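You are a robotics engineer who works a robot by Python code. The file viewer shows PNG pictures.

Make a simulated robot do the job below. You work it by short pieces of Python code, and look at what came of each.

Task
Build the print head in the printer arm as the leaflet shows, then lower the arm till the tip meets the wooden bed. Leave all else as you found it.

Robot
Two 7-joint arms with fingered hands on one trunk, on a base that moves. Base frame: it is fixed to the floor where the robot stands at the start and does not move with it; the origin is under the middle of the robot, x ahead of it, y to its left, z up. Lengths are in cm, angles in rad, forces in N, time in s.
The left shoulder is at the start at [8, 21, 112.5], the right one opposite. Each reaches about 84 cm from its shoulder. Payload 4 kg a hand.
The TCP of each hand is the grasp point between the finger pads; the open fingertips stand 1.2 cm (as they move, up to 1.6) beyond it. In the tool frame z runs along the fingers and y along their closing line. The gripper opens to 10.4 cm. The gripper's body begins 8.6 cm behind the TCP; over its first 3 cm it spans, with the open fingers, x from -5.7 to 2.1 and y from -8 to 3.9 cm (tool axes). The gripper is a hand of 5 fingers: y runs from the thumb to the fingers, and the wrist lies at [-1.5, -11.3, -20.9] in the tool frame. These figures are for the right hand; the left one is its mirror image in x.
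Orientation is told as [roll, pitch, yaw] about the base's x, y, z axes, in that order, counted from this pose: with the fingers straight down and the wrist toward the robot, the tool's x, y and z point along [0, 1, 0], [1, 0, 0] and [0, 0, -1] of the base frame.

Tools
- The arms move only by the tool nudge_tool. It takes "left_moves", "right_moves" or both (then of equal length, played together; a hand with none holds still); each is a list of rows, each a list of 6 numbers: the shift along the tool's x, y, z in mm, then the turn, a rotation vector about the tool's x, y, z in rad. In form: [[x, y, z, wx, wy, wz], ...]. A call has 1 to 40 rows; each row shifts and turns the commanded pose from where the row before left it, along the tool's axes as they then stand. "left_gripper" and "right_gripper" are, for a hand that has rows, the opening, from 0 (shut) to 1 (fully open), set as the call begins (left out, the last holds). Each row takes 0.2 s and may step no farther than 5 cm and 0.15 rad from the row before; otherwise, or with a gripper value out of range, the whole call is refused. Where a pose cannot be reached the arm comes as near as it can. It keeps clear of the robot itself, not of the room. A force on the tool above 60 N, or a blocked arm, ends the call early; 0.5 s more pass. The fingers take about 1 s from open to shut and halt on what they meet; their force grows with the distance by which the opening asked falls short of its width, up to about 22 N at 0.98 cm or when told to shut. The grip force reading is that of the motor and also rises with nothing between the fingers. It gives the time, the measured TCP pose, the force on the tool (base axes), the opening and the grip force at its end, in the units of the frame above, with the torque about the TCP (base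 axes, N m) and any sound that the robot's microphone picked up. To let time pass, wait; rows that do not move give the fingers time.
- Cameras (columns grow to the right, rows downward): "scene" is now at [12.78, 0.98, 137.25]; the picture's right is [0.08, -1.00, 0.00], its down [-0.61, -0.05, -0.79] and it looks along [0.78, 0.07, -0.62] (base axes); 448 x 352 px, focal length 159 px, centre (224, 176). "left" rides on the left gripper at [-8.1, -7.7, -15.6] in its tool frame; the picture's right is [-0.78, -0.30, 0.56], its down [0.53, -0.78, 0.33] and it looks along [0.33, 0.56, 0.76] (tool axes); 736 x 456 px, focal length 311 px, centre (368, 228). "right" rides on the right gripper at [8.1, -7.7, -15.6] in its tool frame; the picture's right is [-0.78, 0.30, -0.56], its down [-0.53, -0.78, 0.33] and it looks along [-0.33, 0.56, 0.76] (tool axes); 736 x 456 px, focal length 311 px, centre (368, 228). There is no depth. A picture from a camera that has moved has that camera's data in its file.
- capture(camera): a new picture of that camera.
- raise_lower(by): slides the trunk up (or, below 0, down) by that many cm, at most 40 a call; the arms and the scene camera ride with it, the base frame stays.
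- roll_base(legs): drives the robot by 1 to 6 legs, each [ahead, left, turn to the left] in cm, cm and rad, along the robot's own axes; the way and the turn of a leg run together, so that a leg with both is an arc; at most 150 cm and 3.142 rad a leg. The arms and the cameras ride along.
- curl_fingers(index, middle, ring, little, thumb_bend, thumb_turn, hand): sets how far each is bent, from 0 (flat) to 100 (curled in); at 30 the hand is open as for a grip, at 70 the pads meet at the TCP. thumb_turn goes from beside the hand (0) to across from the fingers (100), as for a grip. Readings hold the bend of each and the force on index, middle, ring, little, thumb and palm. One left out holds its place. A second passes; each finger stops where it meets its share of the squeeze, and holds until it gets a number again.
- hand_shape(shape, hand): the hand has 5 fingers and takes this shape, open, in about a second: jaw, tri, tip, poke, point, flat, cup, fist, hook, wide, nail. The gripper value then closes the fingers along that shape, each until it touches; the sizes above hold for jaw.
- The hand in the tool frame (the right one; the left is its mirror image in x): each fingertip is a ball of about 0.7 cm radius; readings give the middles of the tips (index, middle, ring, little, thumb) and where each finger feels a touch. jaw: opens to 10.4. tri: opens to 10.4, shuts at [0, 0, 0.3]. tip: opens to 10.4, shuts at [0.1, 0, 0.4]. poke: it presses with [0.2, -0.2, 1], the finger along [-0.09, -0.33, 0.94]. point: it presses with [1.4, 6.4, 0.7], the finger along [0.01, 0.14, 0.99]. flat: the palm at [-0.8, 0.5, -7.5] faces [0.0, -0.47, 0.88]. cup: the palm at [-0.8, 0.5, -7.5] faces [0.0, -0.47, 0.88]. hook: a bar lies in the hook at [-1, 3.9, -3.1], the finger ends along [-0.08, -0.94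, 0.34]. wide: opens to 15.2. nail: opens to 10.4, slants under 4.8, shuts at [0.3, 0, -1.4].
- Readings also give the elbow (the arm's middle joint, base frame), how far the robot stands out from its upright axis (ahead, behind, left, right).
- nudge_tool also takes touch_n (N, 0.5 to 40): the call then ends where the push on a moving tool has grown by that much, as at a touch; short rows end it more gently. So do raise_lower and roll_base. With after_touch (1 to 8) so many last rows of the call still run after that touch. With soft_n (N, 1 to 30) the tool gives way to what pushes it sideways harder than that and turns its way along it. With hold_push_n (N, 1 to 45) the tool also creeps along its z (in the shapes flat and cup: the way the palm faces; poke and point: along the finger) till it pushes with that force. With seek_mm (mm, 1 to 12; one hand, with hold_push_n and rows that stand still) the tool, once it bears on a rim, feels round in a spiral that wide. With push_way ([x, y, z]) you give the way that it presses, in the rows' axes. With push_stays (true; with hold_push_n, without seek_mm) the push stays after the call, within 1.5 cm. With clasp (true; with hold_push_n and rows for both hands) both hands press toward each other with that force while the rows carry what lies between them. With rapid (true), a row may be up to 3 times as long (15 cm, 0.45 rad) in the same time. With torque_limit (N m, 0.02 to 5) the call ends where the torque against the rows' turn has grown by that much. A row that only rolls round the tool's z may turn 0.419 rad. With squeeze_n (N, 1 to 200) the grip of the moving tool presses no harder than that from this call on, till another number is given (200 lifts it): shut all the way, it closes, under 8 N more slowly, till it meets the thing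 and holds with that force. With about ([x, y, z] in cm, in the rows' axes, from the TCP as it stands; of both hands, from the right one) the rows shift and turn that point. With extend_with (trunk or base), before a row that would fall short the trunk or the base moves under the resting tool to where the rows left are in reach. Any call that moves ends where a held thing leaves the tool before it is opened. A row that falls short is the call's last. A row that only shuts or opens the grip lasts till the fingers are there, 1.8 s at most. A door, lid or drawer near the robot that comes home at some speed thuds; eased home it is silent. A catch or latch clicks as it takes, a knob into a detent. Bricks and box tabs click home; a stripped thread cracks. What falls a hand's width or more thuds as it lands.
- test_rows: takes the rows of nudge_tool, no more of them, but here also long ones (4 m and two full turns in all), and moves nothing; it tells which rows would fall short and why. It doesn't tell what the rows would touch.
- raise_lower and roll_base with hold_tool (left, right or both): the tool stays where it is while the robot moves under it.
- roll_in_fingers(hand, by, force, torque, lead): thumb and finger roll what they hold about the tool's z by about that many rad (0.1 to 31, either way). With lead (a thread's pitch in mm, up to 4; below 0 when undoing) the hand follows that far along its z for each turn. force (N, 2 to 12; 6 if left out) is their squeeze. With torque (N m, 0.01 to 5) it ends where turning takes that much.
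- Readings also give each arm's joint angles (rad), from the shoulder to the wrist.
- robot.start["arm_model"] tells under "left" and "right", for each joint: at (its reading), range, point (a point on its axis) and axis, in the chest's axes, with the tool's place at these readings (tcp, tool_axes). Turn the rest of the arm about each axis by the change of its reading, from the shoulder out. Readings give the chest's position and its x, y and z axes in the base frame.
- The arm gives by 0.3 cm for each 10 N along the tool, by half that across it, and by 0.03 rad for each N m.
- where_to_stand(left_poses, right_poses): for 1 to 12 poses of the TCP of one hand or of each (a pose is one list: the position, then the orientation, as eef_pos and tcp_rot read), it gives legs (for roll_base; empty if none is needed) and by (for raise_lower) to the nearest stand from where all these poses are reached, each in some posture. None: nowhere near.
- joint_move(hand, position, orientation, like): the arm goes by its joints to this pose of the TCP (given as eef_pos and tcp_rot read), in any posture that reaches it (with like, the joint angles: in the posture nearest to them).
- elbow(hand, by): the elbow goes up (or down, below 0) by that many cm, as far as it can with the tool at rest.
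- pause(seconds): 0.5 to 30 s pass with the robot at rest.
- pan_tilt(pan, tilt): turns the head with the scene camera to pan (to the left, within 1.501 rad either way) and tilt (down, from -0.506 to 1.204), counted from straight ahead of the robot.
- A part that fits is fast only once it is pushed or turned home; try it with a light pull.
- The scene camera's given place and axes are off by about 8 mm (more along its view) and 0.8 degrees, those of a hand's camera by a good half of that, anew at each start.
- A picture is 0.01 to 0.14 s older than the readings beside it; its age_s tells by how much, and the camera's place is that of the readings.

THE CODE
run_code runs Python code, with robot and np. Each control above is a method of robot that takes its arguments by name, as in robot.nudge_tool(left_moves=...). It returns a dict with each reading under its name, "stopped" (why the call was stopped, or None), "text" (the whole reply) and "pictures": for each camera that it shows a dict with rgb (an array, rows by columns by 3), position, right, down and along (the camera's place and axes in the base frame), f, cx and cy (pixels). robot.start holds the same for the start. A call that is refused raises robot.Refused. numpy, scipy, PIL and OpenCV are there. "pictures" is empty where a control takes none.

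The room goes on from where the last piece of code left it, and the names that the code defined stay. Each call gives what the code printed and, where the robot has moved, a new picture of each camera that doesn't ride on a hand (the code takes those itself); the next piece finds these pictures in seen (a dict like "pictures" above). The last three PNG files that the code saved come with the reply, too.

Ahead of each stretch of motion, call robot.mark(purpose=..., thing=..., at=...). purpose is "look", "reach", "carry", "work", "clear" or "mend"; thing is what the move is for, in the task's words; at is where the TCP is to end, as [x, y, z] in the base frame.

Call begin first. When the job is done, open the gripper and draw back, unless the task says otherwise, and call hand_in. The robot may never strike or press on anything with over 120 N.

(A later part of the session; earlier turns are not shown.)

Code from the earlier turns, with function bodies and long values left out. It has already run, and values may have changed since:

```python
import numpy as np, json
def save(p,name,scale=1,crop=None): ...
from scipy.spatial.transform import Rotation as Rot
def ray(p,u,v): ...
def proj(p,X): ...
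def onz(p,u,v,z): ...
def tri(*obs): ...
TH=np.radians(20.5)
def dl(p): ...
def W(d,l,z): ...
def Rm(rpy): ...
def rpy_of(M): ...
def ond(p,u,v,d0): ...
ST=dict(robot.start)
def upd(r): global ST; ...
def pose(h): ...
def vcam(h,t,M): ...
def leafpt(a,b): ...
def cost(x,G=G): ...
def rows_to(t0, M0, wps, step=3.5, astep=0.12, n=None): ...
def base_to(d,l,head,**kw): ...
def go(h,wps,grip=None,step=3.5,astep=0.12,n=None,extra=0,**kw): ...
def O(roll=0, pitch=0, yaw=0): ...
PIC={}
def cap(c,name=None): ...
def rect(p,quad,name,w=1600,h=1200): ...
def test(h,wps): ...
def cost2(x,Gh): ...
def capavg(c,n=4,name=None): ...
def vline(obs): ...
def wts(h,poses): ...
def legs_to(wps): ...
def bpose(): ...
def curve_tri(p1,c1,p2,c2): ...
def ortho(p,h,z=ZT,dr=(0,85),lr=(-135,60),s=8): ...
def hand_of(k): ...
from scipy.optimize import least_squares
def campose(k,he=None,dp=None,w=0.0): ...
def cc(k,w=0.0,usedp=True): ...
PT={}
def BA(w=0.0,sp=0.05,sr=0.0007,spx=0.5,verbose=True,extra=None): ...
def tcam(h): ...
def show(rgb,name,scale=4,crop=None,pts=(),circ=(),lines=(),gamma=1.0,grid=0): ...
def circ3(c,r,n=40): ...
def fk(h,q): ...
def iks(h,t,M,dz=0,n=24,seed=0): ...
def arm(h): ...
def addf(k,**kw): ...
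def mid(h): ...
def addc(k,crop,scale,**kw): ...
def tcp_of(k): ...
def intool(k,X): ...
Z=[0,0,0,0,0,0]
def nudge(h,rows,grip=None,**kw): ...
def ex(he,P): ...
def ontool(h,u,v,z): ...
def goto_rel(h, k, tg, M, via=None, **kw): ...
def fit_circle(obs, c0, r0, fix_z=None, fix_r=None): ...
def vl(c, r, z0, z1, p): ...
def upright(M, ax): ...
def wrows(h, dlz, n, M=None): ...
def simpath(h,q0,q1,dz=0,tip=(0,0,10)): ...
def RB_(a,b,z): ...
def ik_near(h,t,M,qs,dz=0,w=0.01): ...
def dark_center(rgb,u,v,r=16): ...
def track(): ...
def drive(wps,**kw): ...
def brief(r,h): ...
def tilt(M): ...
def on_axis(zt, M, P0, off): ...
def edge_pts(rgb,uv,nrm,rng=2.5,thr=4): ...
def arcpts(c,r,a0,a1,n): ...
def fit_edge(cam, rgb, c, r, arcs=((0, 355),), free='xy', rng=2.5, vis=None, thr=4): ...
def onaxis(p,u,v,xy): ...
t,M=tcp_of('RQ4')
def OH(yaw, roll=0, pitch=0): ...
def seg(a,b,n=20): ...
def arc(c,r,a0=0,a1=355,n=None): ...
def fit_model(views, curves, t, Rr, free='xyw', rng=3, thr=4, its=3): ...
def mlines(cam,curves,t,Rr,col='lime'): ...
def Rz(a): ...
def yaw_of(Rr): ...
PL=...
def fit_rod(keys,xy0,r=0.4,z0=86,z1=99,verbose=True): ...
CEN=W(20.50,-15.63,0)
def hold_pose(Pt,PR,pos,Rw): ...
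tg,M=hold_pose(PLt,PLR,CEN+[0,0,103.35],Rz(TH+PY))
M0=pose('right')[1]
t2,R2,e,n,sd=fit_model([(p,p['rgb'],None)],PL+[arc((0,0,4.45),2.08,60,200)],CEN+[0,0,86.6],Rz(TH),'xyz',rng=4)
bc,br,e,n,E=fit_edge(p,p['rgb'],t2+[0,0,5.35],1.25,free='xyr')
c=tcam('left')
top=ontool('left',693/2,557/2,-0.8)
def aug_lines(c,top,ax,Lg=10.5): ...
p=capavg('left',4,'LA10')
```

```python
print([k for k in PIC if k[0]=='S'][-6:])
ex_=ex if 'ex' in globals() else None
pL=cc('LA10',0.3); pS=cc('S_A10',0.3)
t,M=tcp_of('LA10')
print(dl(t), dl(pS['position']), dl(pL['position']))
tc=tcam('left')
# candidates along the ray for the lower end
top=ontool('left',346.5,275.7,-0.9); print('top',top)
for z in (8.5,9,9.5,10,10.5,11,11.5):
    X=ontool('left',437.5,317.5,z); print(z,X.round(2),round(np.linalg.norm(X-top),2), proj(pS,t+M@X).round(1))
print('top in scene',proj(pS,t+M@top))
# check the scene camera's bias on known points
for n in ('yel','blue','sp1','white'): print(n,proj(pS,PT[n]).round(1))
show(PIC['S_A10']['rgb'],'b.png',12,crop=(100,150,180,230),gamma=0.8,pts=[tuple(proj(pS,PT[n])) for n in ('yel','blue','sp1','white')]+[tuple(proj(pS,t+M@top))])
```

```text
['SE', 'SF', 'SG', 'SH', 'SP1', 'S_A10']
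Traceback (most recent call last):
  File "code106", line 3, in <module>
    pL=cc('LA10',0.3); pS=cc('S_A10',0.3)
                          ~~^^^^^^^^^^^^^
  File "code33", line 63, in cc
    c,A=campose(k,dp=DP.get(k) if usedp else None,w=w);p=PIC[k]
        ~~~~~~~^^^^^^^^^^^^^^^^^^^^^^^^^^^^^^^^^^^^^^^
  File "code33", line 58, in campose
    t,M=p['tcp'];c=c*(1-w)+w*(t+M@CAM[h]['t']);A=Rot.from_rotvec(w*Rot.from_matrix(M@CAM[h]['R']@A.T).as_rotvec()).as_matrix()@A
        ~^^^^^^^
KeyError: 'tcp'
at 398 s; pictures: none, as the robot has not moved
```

```python
pS0=PIC['S_A10']
names=[n for n in PT]
for n in names: print(n, dl(PT[n]).round(1), proj(pS0,PT[n]).round(1))
show(pS0['rgb'],'a.png',8,crop=(110,120,280,240),gamma=0.9,pts=[tuple(proj(pS0,PT[n])) for n in names]+[tuple(proj(pS0,W(20.52,l,101.93))) for l in (-9.82,-21.43)])
show(pS0['rgb'],'b.png',8,crop=(110,120,280,240),gamma=0.9)
```

```text
red1 [ 47.2 -26.9  71.8] [237.  160.2]
red2 [ 35.  -30.5  71.8] [244.3 175.7]
bhF [ 29.6 -48.2  71. ] [275.8 184.2]
bhN [ 18.6 -44.6  71. ] [272.9 201.6]
btop [ 24.  -46.4  76.4] [277.1 187.6]
oC [ 16.5 -84.2  72.7] [350.9 203.3]
oE [ 16.5 -90.   72.7] [362.  203.4]
oM [ 16.5 -78.3  72.7] [339.7 203.3]
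oS [ 16.4 -72.8  72.8] [329.1 203.6]
w1 [ 82.2 -46.3  70.6] [259.7 126.6]
w2 [ 78.4 -53.8  70.6] [270.3 129.7]
green [ 74.3 -32.   71.1] [242.  132.8]
lTL [ 70.  -45.3 102.8] [271.6  92.3]
lTR [ 67.9 -93.2 102.8] [359.1  94. ]
lBL [ 51.5 -44.6  70.7] [263.5 156.1]
sp2 [ 44.8 -67.8  74.7] [304.6 159.6]
bFL [ 9.  -6.1 71.5] [199.1 219.1]
bBL [28.  -6.2 71.5] [202.  186.5]
bBR [ 27.9 -25.3  71.5] [235.9 186.3]
bFR [  9.  -25.1  71.4] [237.5 219.1]
cBR [ 38.3 -20.3  71.2] [226.8 171.9]
cBL [ 38.5 -11.1  71.4] [211.6 171.7]
cFL [ 31.9 -11.2  71.3] [211.2 180.8]
blue [25.9 22.3 73. ] [149.4 188.4]
rodL [20.6 -9.8 83.9] [205.7 185.8]
rodR [ 20.6 -21.5  83.9] [230.4 185.8]
sleeve [ 74.  -11.1  77.1] [213.  126.3]
noz [68.3 -9.  81.1] [209.2 126.8]
aug [63.7 -7.2 81.7] [206.  130.6]
hop [57.6 -4.9 82.8] [201.4 135.6]
bear [ 29.6 -84.2  71.1] [338.4 183.8]
mshaft [ 36.9 -93.8  78.2] [357.3 165.9]
mhF [ 42.9 -93.9  73.7] [347.5 163. ]
mhN [ 31.3 -94.   73.7] [357.1 178.6]
w1b [ 41.9 -35.6  70.7] [251.4 167.7]
w2b [ 38.2 -40.4  70.7] [259.9 172.5]
green_old [ 74.3 -32.1  71.1] [242.  132.8]
g2 [ 48.6 -34.   71.1] [247.9 159.2]
rtR [ 20.5 -21.4 102.1] [231.7 160.8]
hole [ 20.5 -15.6  84. ] [218. 186.]
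rtL [ 20.7  -9.9 101.8] [201.6 160.8]
yel [20.5 13.3 71.2] [164.7 198.8]
white [21.7 28.8 71.4] [136.4 196.8]
sp1 [ 7.9 29.  74.6] [123.9 219.4]
armFL [17.2 -8.1 81.2] [202.2 195.1]
ntop [ 20.4 -15.7  85.7] [217.9 184.1]
at 398 s; pictures: a.png, b.png
```

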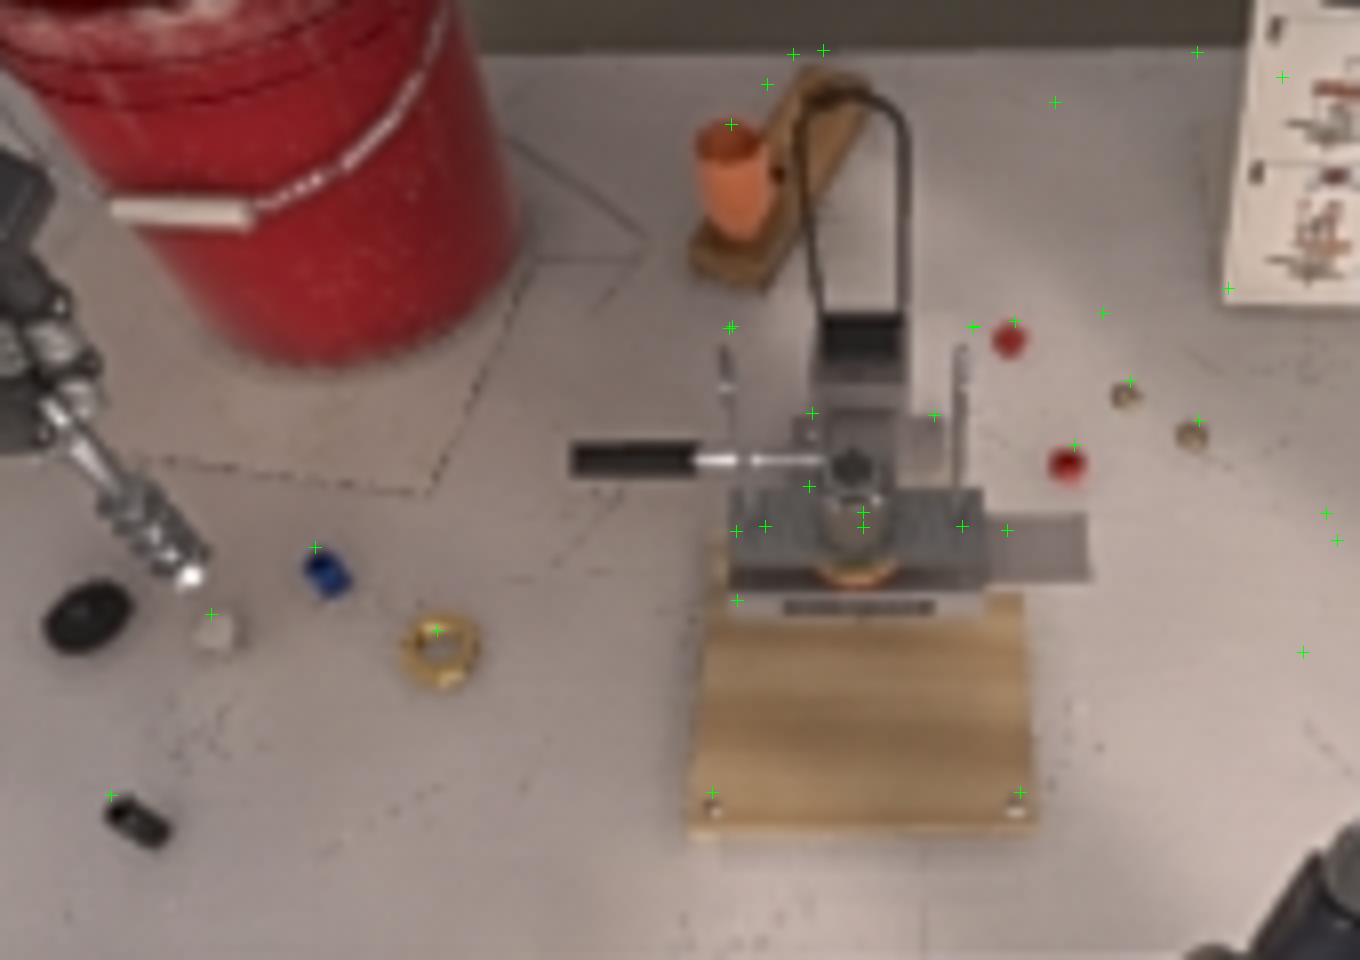

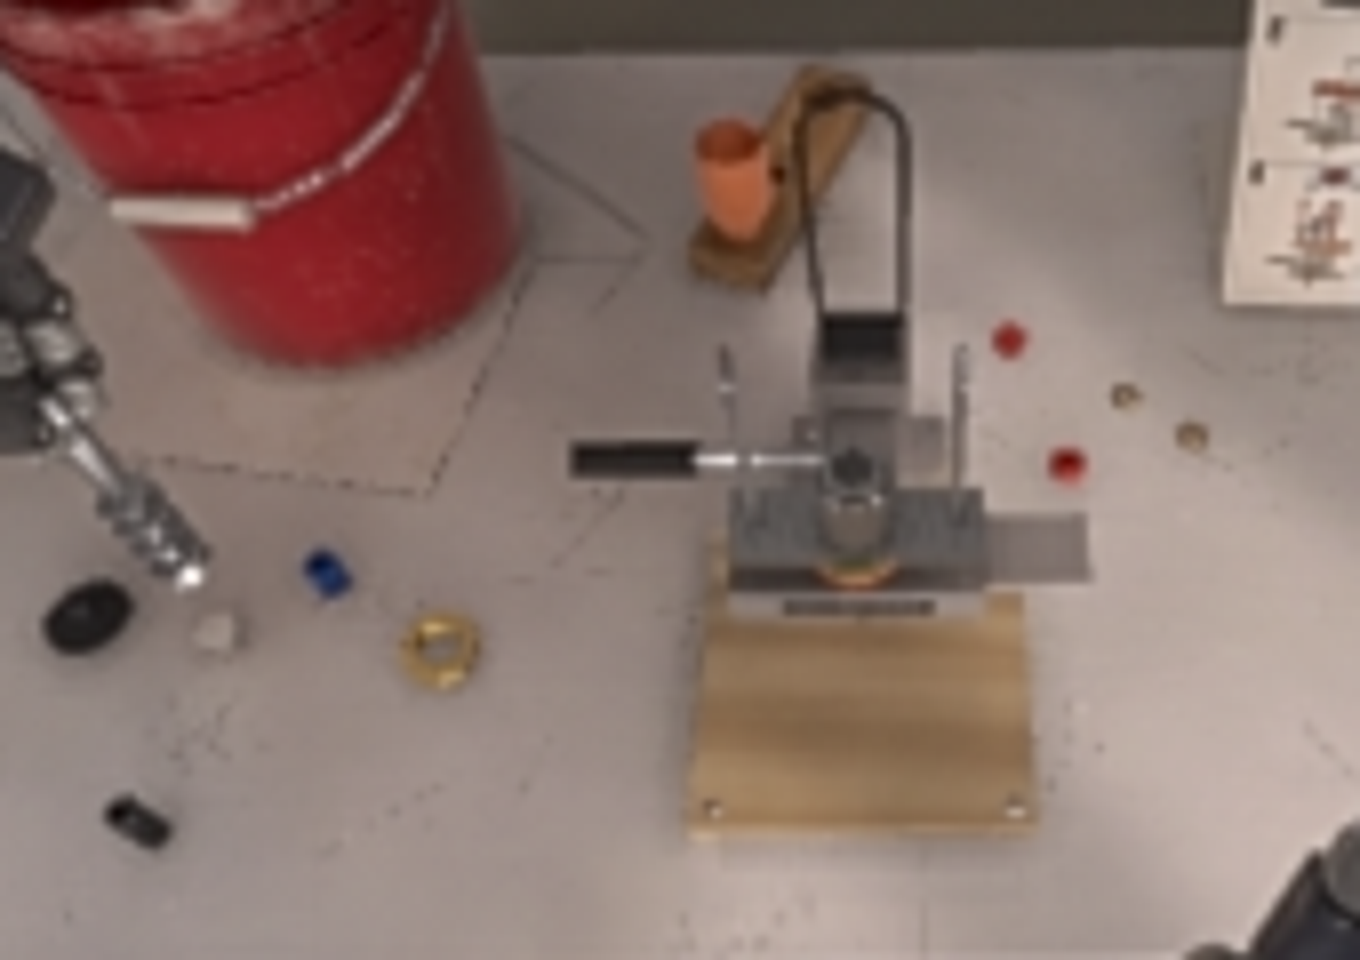

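```python
obs={'bFL':(712,809),'bFR':(1016,809),'red1':(1009,339),'red2':(1068,463),'w1b':(1126,395),'w2b':(1192,435),'yel':(440,649),'blue':(322,563),'sp1':(119,810),'hop':(729,142)}
X=[PT[n] for n in obs]+[W(20.52,-9.82,101.9),W(20.52,-21.43,101.9),W(20.48,-15.68,92.1)]
U=[(110+u/8,120+v/8) for u,v in list(obs.values())+[(724,347),(962,347),(853,465)]]
X=np.array(X);U=np.array(U)
def scam(k,x=None):
    x=SHE if x is None else x;p=PIC[k]
    A=np.array([p['right'],p['down'],p['along']]).T;U_,_,Vt=np.linalg.svd(A);A=U_@Vt
    c=np.array(p['position'],float)+A@x[:3];A=A@Rot.from_rotvec(x[3:6]).as_matrix()
    return dict(position=c,right=A[:,0],down=A[:,1],along=A[:,2],f=p['f'],cx=p['cx'],cy=p['cy'],rgb=p['rgb'])
f=lambda x: np.r_[((proj(scam('S_A10',x),X)-U)/0.2).ravel(),x[:3]/1.2,x[3:]/0.015]
s=least_squares(f,np.zeros(6));SHE=s.x;print(SHE.round(4));print((proj(scam('S_A10'),X)-U).round(2))
pS=scam('S_A10');t,M=tcp_of('LA10');tc=tcam('left')
print(dl(t), dl(pS['position']), dl(pL['position']))
top=ontool('left',346.5,275.7,-0.9); print('top',top)
for z in (8.5,9,9.5,10,10.5,11,11.5):
    Xq=ontool('left',440.5,319,z); print(z,Xq.round(2),round(np.linalg.norm(Xq-top),2), proj(pS,t+M@Xq).round(1))
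print('top in scene',proj(pS,t+M@top))
show(pS['rgb'],'b.png',20,crop=(100,155,150,200),gamma=0.8,pts=[tuple(proj(pS,t+M@top))]+[tuple(proj(pS,t+M@ontool('left',440.5,319,z))) for z in (8,9,10,11,12)])
```

```text
[ 0.82 -0.24 -0.98  0.01 -0.01  0.  ]
[[-0.1  -0.29]
 [-0.09 -0.44]
 [ 0.32 -0.15]
 [ 0.16 -0.22]
 [-0.03  0.26]
 [ 0.19 -0.01]
 [-0.03 -0.27]
 [-0.31  0.22]
 [-0.14  0.11]
 [ 0.06  0.44]
 [-0.07  0.28]
 [ 0.12 -0.01]
 [ 0.03  0.05]]
[  9.12  12.64 112.09] [-19.69 -19.03 148.92] [  3.87   2.88 126.97]
top [ 0.11  0.72 -0.9 ]
8.5 [-1.03 -1.44  8.5 ] 9.71 [133.4 189.7]
9 [-0.88 -1.32  9.  ] 10.16 [133.7 190.2]
9.5 [-0.72 -1.19  9.5 ] 10.61 [133.9 190.8]
10 [-0.57 -1.06 10.  ] 11.07 [134.2 191.3]
10.5 [-0.41 -0.93 10.5 ] 11.53 [134.4 191.9]
11 [-0.26 -0.81 11.  ] 12.0 [134.6 192.4]
11.5 [-0.1  -0.68 11.5 ] 12.48 [134.9 192.9]
top in scene [114.8  167.71]
at 398 s; pictures: b.png
```

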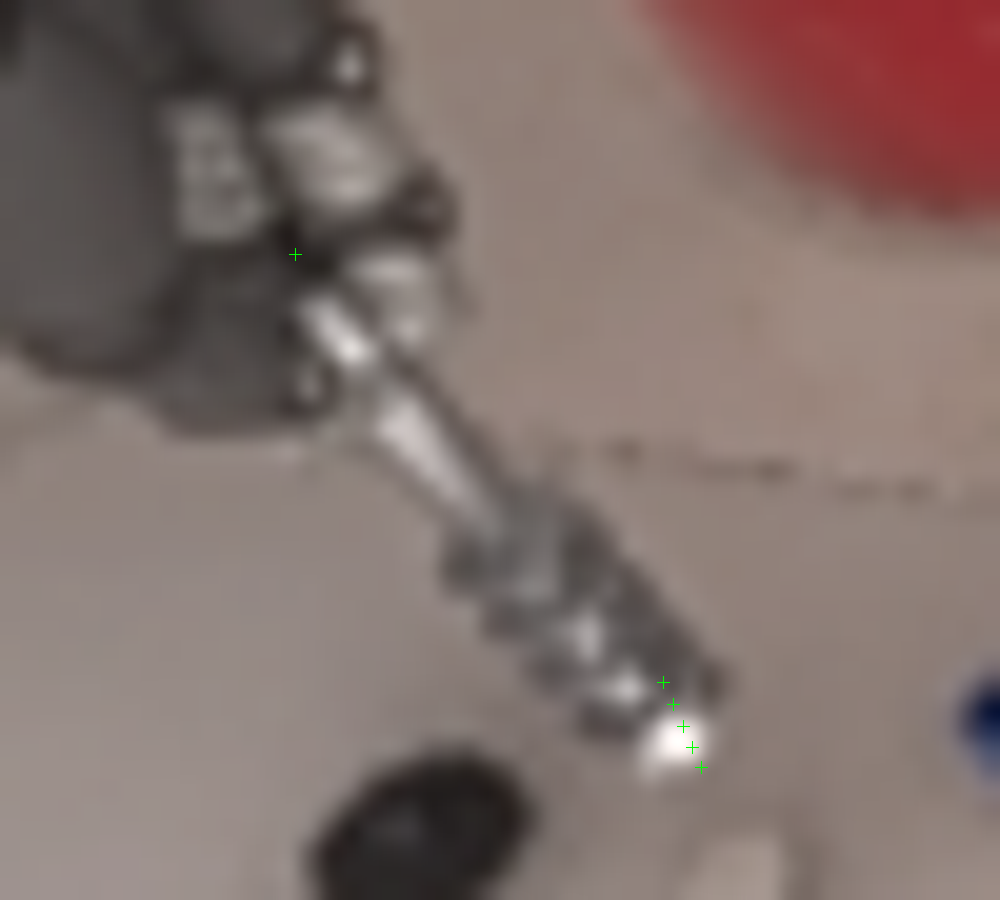

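```python
Atop=np.array([0.11,0.72,-0.9]);Alow=np.array([-0.35,-0.8,10.0]);ax=(Alow-Atop)/np.linalg.norm(Alow-Atop)
def apose(pos,yaw):
    M=upright(OH(yaw),ax);return pos-M@Alow,M
wps=[apose(W(12,-5,100.5),0.22),apose(W(16,-14,96.5),0.2),apose(W(20.48,-15.68,94.2),0.2)]
r=test('left',wps+[apose(W(20.48,-15.68,91),0.0),apose(W(20.48,-15.68,86),-0.4)])
```

```text
every row is in reach
left fingertips at the last pose, as now bent (base frame): [[70.2, 8.4, 95.5], [69.6, 10.2, 95.6], [68.0, 11.6, 102.4], [67.8, 12.8, 103.0], [68.5, 9.4, 95.6]]
at 398 s; pictures: scene
```

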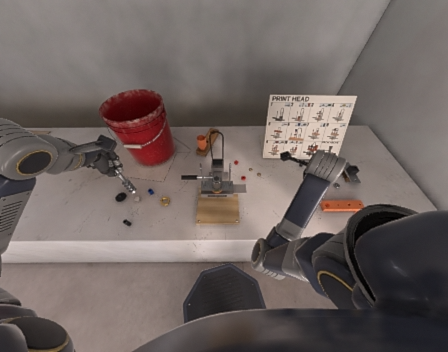

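```python
robot.mark(purpose='carry',thing='auger',at=[float(x) for x in wps[-1][0]])
r=go('left',wps,step=3.0,extra=1)
capavg('left',4,'LA11');capavg('scene',5,'S_A11')
t,M=tcp_of('LA11');pS=scam('S_A11');pL=cc('LA11',0.3)
ln=lambda p:[tuple(proj(p,t+M@Atop)),tuple(proj(p,t+M@Alow))]
B=W(20.48,-15.68,92.1)
show(pL['rgb'],'a.png',7,crop=(320,240,500,380),gamma=0.8,lines=[ln(pL),[tuple(q) for q in proj(pL,arcpts(B,1.27,0,360,40))]])
show(pS['rgb'],'b.png',20,crop=(195,145,240,195),gamma=0.8,lines=[ln(pS),[tuple(q) for q in proj(pS,arcpts(B,1.27,0,360,40))]])
show(pS['rgb'],'c.png',20,crop=(195,145,240,195),gamma=0.8)
```

```text
left stop:  | dlz [ 19.91 -16.01 104.23] rot [0.04, -0.137, 0.203] F [0.1, 0.4, -1.7] M [0.01, 0.05, -0.03] open 0.01 grip 12.1 t 401.6
   left_touch : [[-0.59, 0.75, 0.48], [0.45, 0.36, 0.49], None, None, [-0.08, -0.24, 0.21]]
at 402 s; pictures: scene, a.png, b.png, c.png
```

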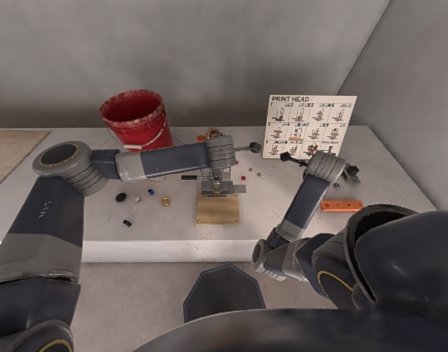

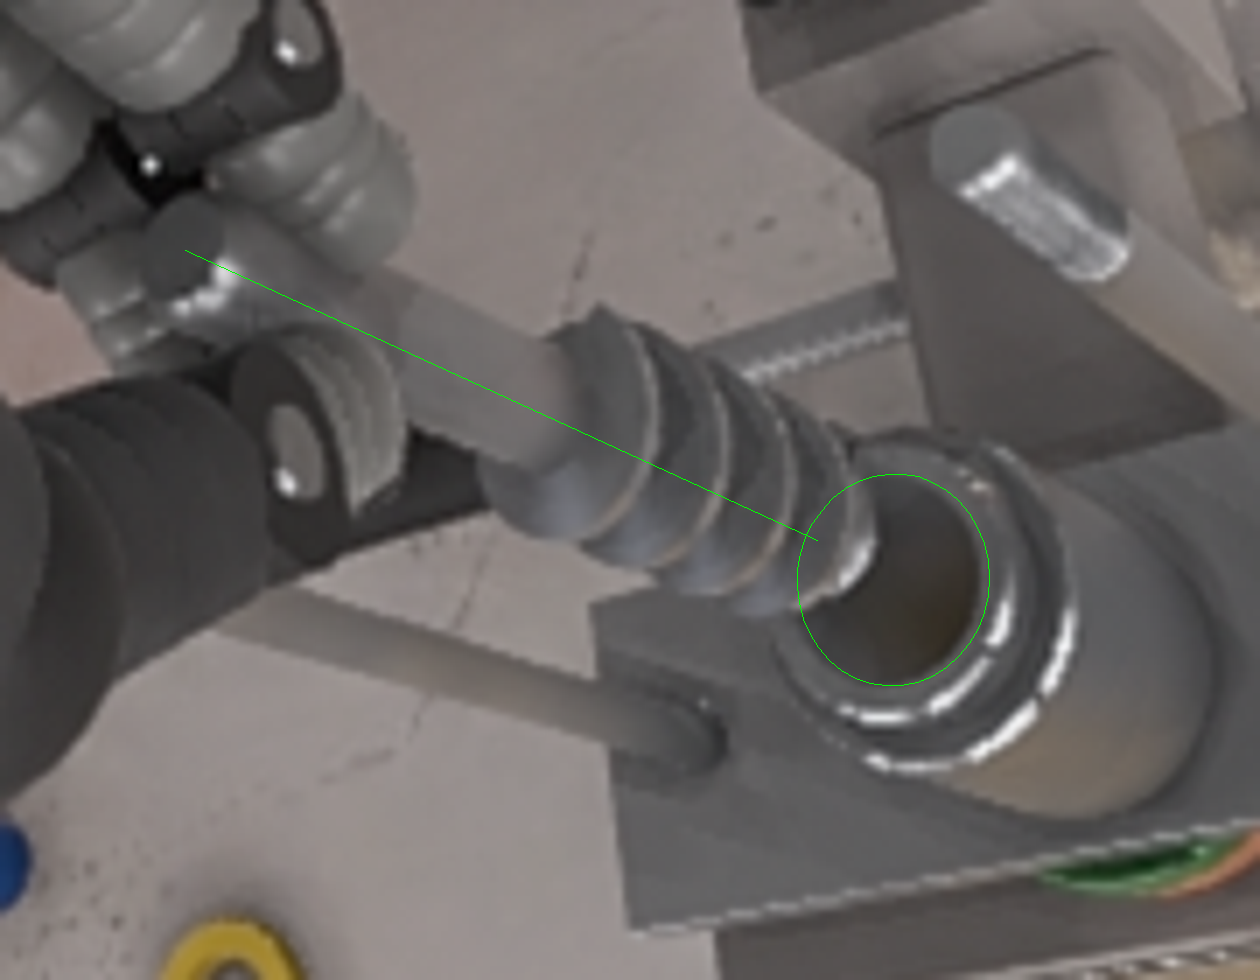

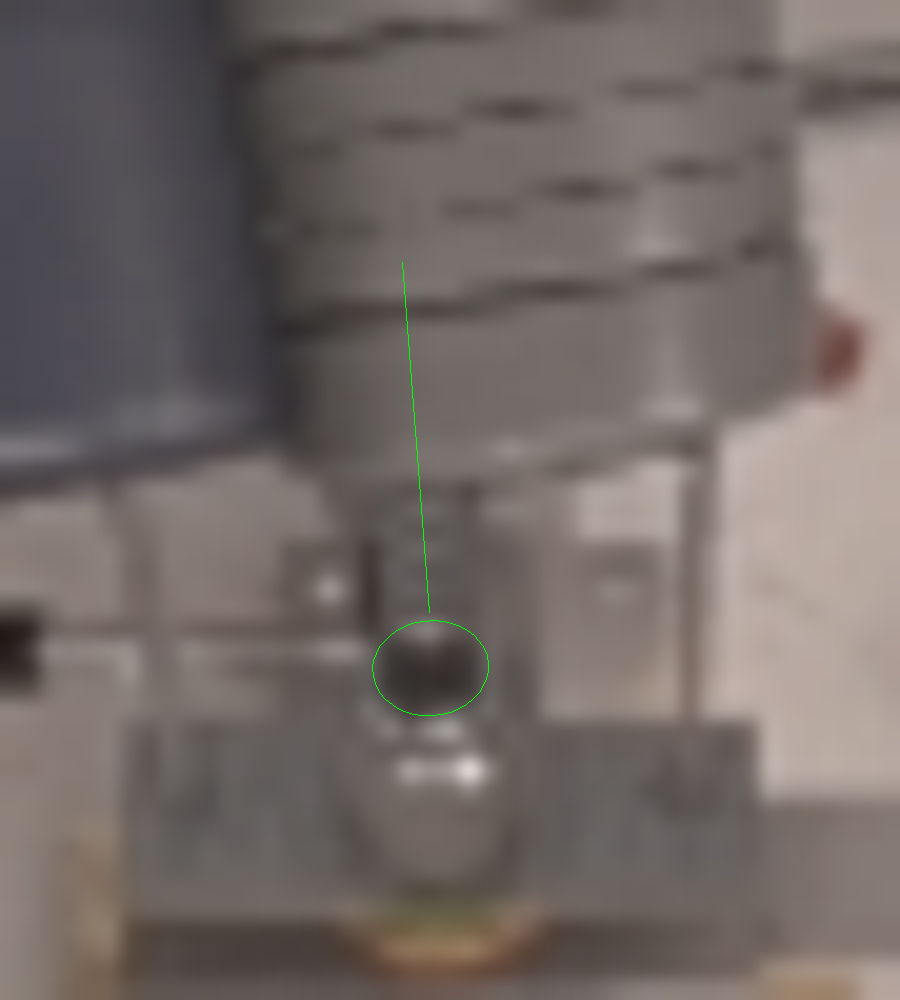

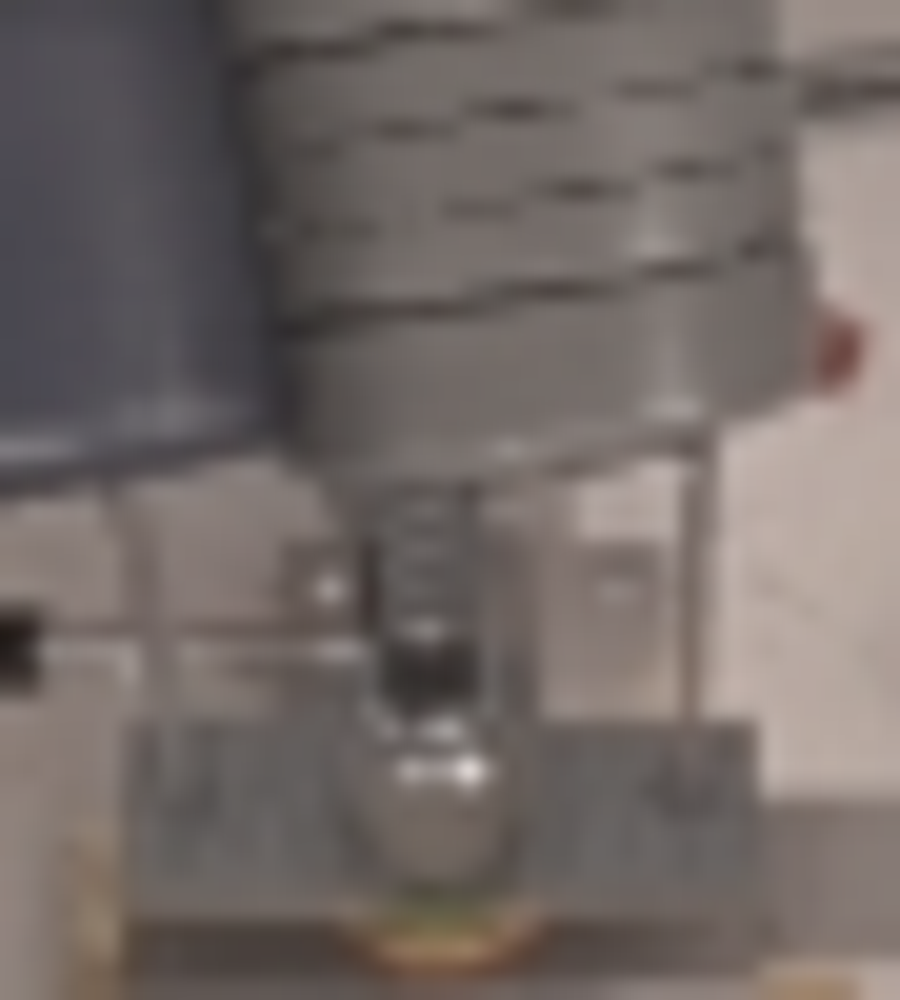

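```python
t,M=tcp_of('LA11');print(dl(t+M@Alow),dl(t+M@Atop))
b=W(20.48,-15.66,0)
wp=[apose(b+[0,0,91.0],0.2),apose(b+[0,0,87.5],-0.4),apose(b+[0,0,84.6],-0.4)]
robot.mark(purpose='carry',thing='auger',at=[float(x) for x in apose(b+[0,0,85.6],-0.4)[0]])
rows=rows_to(t,M,wp,0.5,0.09)
print(len(rows))
r=nudge('left',rows,touch_n=4)
capavg('left',3,'LA12');t,M=tcp_of('LA12');print(dl(t+M@Alow),dl(t+M@Atop))
show(PIC['LA12']['rgb'],'a.png',2)
```

```text
[ 20.49 -15.75  94.13] [ 20.51 -15.75 105.14]
21
left stop: stopped in row 21 (left hand): the force on the tool changed by as muc | dlz [ 19.95 -15.35  95.83] rot [0.043, -0.14, -0.408] F [-0.8, 0.1, -0.6] M [0.0, 0.03, -0.03] open 0.02 grip 11.9 t 406.2
   left_touch : [[-0.6, 0.78, 0.45], [0.45, 0.4, 0.47], None, None, [-0.1, -0.26, 0.31]]
[ 20.58 -15.5   85.82] [ 20.56 -15.52  96.83]
at 406 s; pictures: scene, a.png
```

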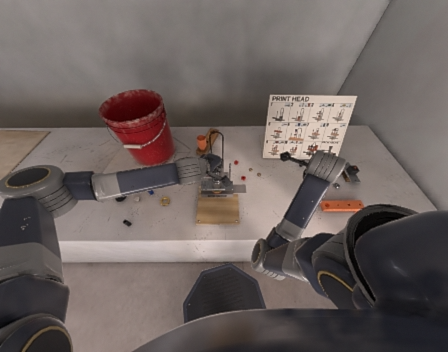

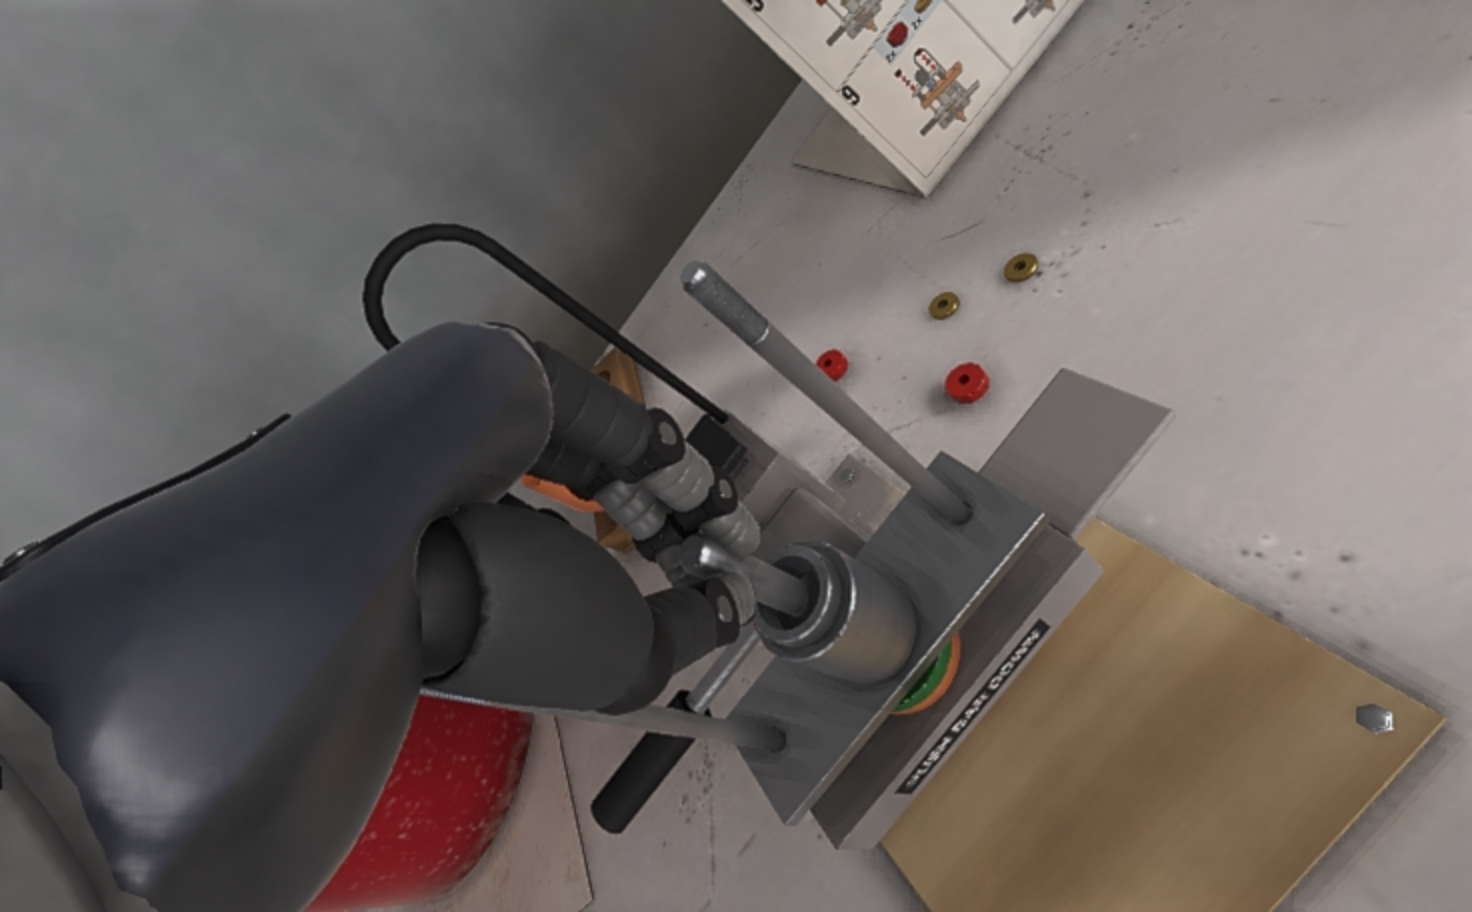

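```python
t,M=pose('left')
Y=W(20.44,13.4,71.1)
wps=[(t+[0,0,9.5],M),(W(19.5,-3,104.5),OH(-0.4)),(W(20.3,11,90),OH(-0.4)),(W(20.5,13.4,77),OH(-0.4))]
r=test('left',wps+[(W(20.5,13.4,71.2),OH(-0.4))])
print(ST['left_joints'] if 'left_joints' in ST else [k for k in ST])
```

```text
every row is in reach
left fingertips at the last pose, as now bent (base frame): [[60.5, 35.6, 70.6], [59.9, 37.4, 70.7], [59.2, 39.1, 77.6], [59.2, 40.3, 78.2], [58.8, 36.6, 70.9]]
['stopped', 'text', 'time_s', 'left_eef_pos', 'left_tcp_rot', 'left_force', 'left_moment', 'left_opening', 'left_finger_force', 'left_shape', 'left_bend', 'left_finger forces', 'left_fingertips', 'left_joint angles', 'left_elbow', 'right_eef_pos', 'right_tcp_rot', 'right_force', 'right_moment', 'right_opening', 'right_finger_force', 'right_shape', 'right_bend', 'right_finger forces', 'right_fingertips', 'right_joint angles', 'right_elbow', 'trunk travel left (down, up)', 'robot x, y, heading', 'stands out', 'chest position', 'chest axes', 'head pan, tilt', 'pictures', 'arm_model', "right joints allow a turn about the tool's z of", 'cut short', 'left_mean force', 'right_mean force', 'right_touch', 'stopped in row 5 (right hand)', 'stopped in row 6 (right hand)', 'stopped in row 17 (right hand)', "left joints allow a turn about the tool's z of", 'left_touch', 'right hand out of reach, approached as far as the arm can', 'stopped in row 20 (right hand)', 'stopped in row 9 (right hand)', 'stopped in row 28 (right hand)', 'stopped in row 21 (left hand)']
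at 406 s; pictures: scene
```

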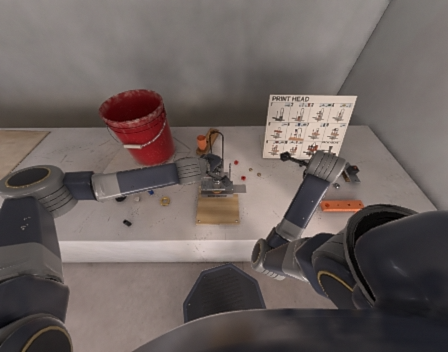

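```python
robot.mark(purpose='clear',thing='auger',at=[float(x) for x in t+[0,0,9.5]])
rows=[Z,Z]+rows_to(t,M,wps[:1],3.2,0.12)
r=nudge('left',rows,grip=0.68)
capavg('left',3,'LA13')
robot.mark(purpose='reach',thing='yellow ring',at=[float(x) for x in W(20.5,13.4,71.25)])
r=go('left',wps[1:3]+[(W(20.5,13.4,75),OH(-0.4))],step=3.8,extra=1)
capavg('left',4,'LY0')
show(PIC['LA13']['rgb'],'a.png',2);show(PIC['LY0']['rgb'],'b.png',2)
```

```text
left stop:  | dlz [ 20.03 -15.44 105.29] rot [0.043, -0.14, -0.408] F [-0.2, -0.4, 0.2] M [-0.03, 0.01, -0.01] open 7.02 grip 0.1 t 409.6
left stop:  | dlz [20.43 13.65 74.7 ] rot [0.001, 0.001, -0.397] F [-0.5, 1.2, 0.2] M [0.0, 0.0, -0.06] open 7.02 grip 0.0 t 413.8
at 414 s; pictures: scene, a.png, b.png
```

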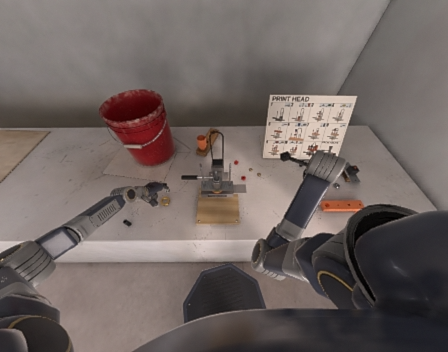

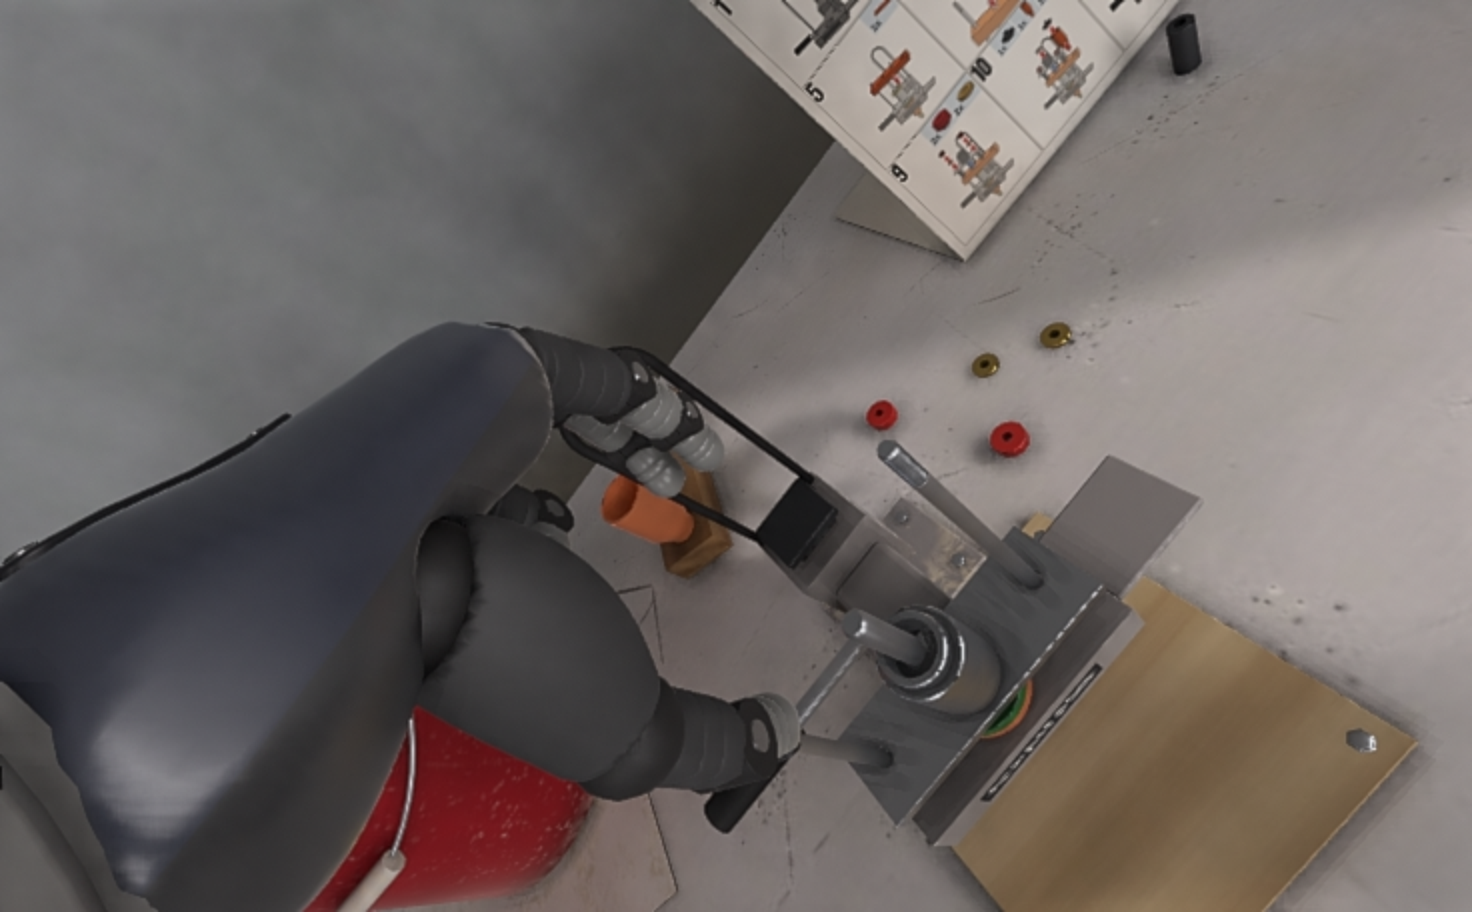

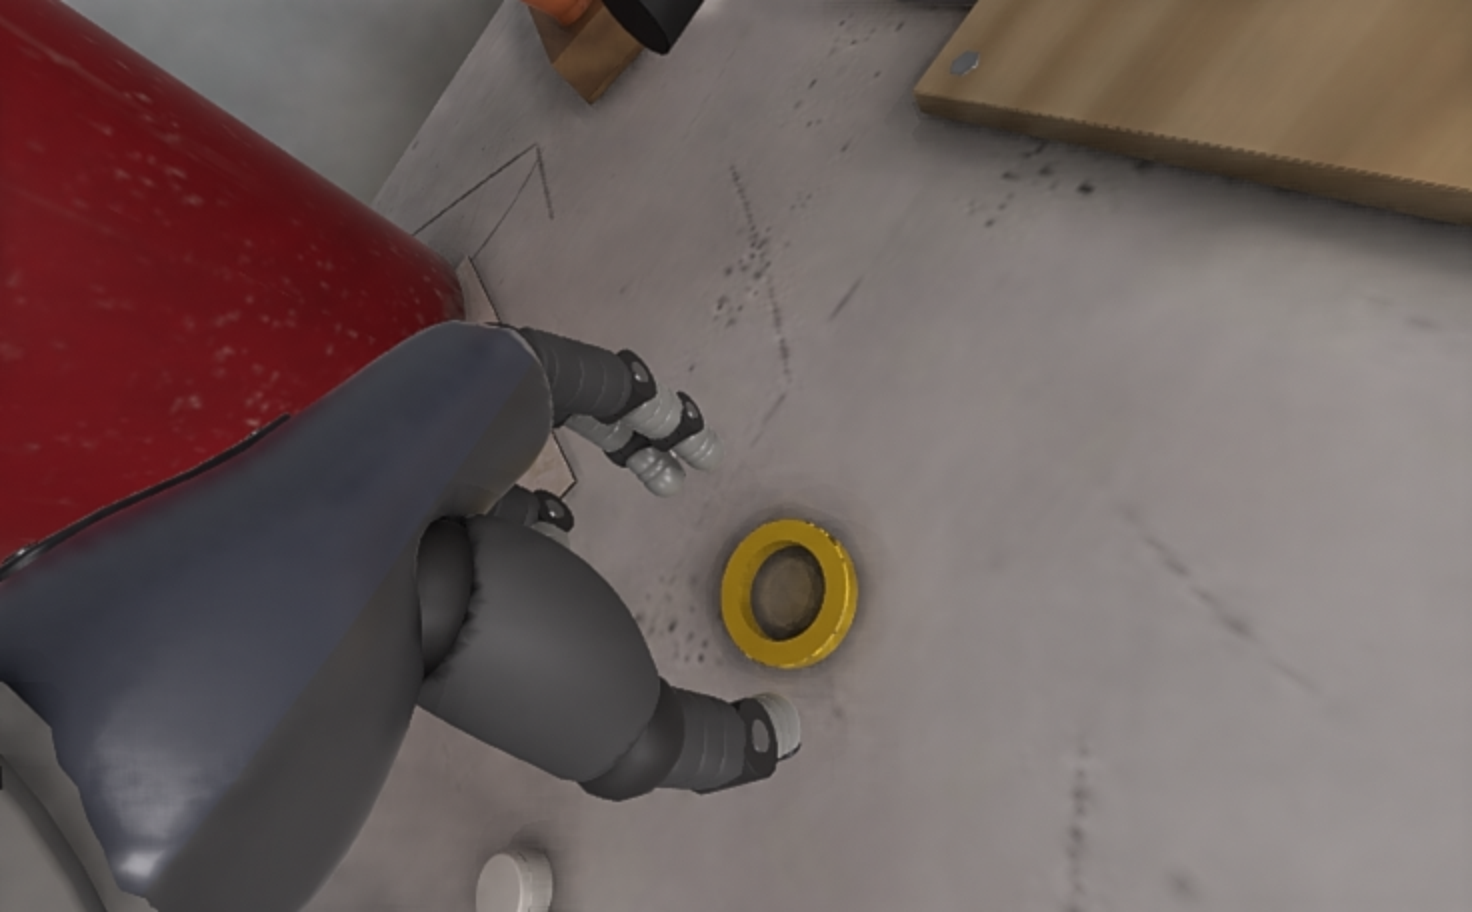

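```python
p=cc('LY0',0.3)
c0=onz(p,391.5,296,71.1)
ci,ri,e1,n1,E1=fit_edge(p,p['rgb'],c0,1.6,arcs=((0,355),),free='xyr')
co,ro,e2,n2,E2=fit_edge(p,p['rgb'],c0,2.45,arcs=((0,355),),free='xyr')
print(dl(ci),ri,e1,n1,dl(co),ro,e2,n2)
L=lambda p,c,r:[tuple(q) for q in proj(p,arcpts(c,r,0,360,60))]
show(p['rgb'],'a.png',10,crop=(345,245,445,345),lines=[L(p,ci,ri),L(p,co,ro),(L(p,ci-[0,0,0.98],ri),'cyan'),(L(p,co-[0,0,0.98],ro),'cyan')])
q=cc('LA13',0.3)
show(q['rgb'],'b.png',10,crop=(410,285,520,375),lines=[L(q,W(20.5,-15.65,96.8),0.5),L(q,W(20.5,-15.65,92.1),1.63),L(q,W(20.5,-15.65,91.2),2.08)])
```

```text
[20.62 13.49 71.1 ] 1.690652303419235 0.12105421616854471 63 [20.62 13.5  71.1 ] 2.432032974502363 0.12556121818521176 64
at 414 s; pictures: a.png, b.png
```

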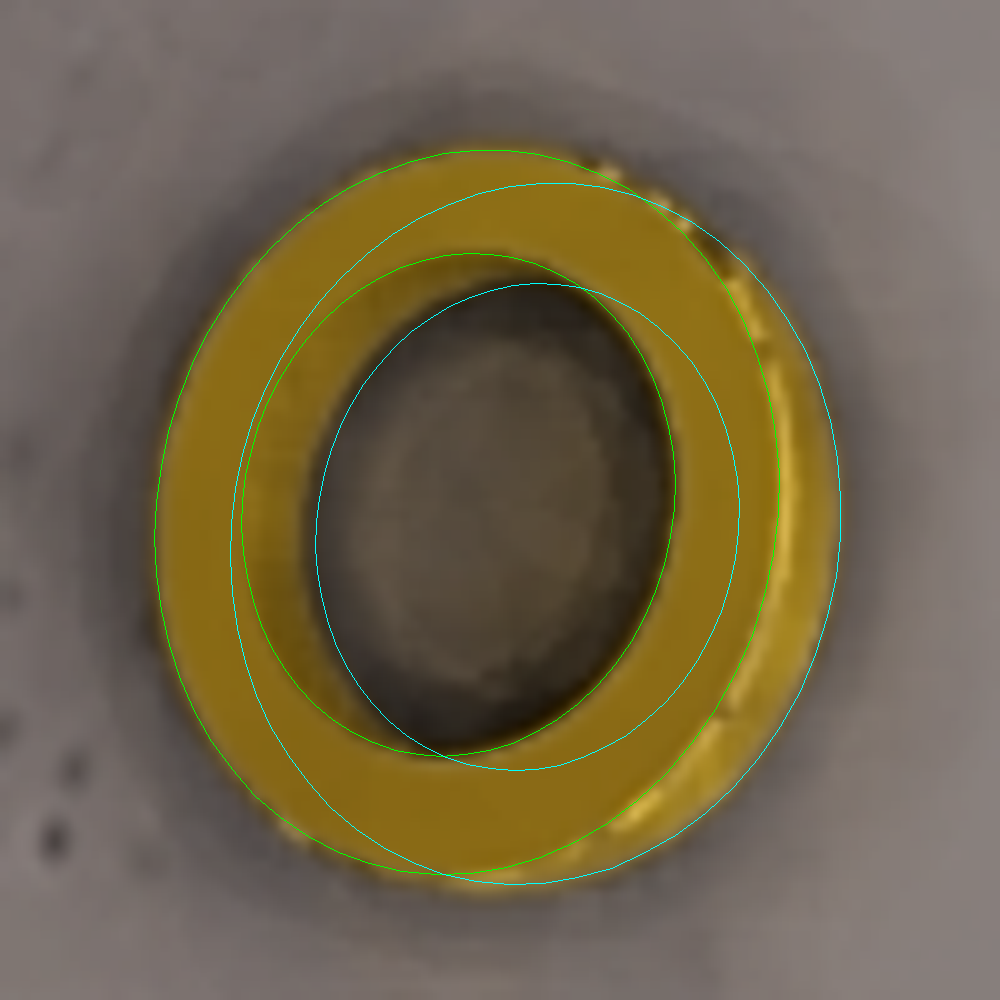

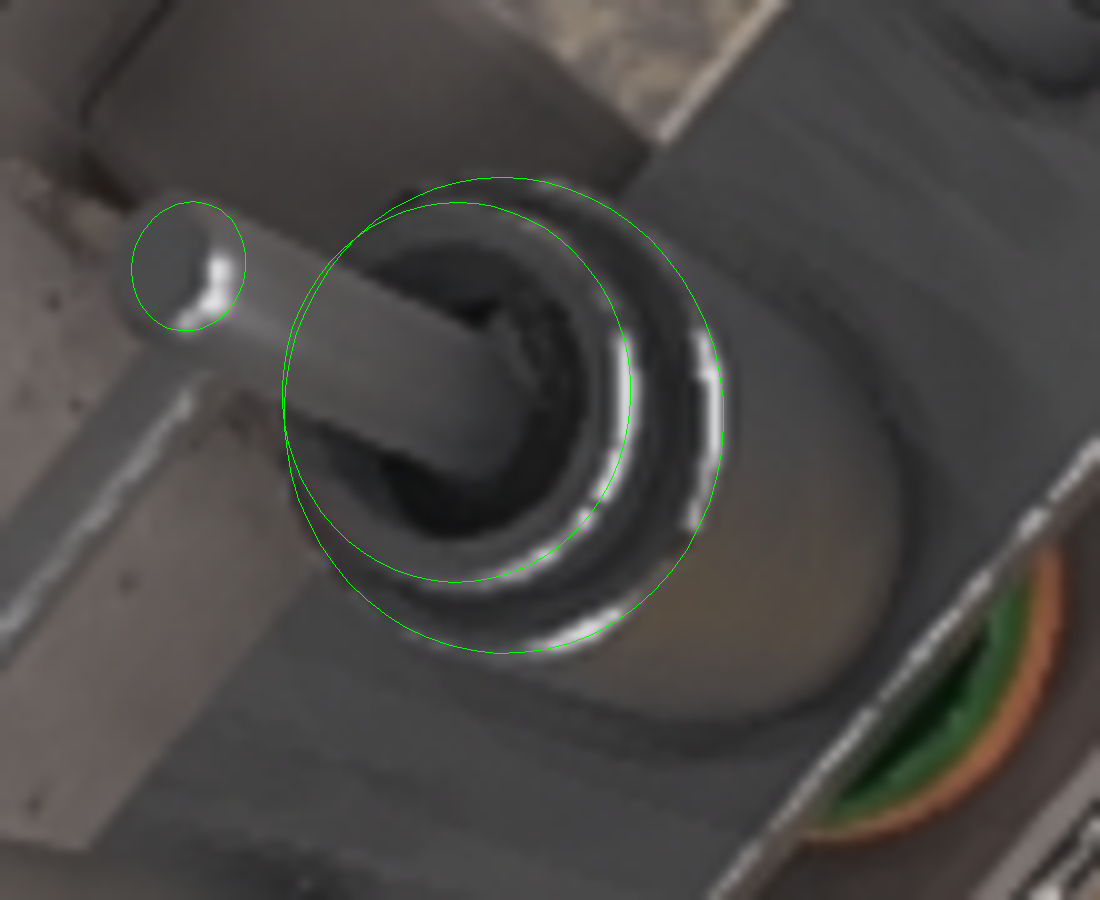

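```python
c=onz(p,*proj(p,ci),71.02);print(dl(c))
Mg=OH(-0.35,0.06,0)
tg=np.r_[c[:2],70.87]-Mg@np.array([-0.02,-0.12,0.37]);print(dl(tg))
robot.mark(purpose='reach',thing='yellow ring',at=[float(x) for x in tg])
r=goto_rel('left','LY0',tg,Mg,via=[(tg+[0,0,1.2],Mg)],step=1.2,grip=0.62,touch_n=4)
r=nudge('left',[Z,Z],grip=0,squeeze_n=8)
capavg('left',3,'LY1')
robot.mark(purpose='carry',thing='yellow ring',at=[float(x) for x in W(20.5,-15.65,92.3)])
r=nudge('left',wrows('left',[0,0,2.4],3))
capavg('left',4,'LY2')
show(PIC['LY1']['rgb'],'a.png',6,crop=(290,220,450,360));show(PIC['LY2']['rgb'],'b.png',6,crop=(290,220,450,360))
```

```text
[20.66 13.51 71.02]
[20.77 13.47 71.24]
left stop:  | dlz [20.66 13.47 71.4 ] rot [0.06, -0.002, -0.351] F [0.9, 0.2, -0.1] M [-0.01, 0.0, 0.0] open 6.54 grip 0.0 t 415.7
left stop:  | dlz [20.69 13.5  71.43] rot [0.063, -0.002, -0.353] F [-0.3, 0.0, 1.4] M [-0.01, 0.02, 0.01] open 4.17 grip 7.8 t 417.8
   left_mean force : [0.13, 0.18, 0.38]
   left_touch : [[-0.64, 2.21, 0.5], [0.69, 2.17, 0.64], None, None, [-0.06, -2.57, 0.65]]
left stop:  | dlz [20.83 13.34 73.86] rot [0.063, -0.003, -0.353] F [-0.1, -1.4, -0.8] M [0.01, 0.01, -0.01] open 3.4 grip 8.2 t 418.9
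   left_touch : [[-0.68, 1.85, 0.6], [0.6, 1.94, 0.69], None, None, [0.45, -2.9, 1.04]]
at 419 s; pictures: scene, a.png, b.png
```

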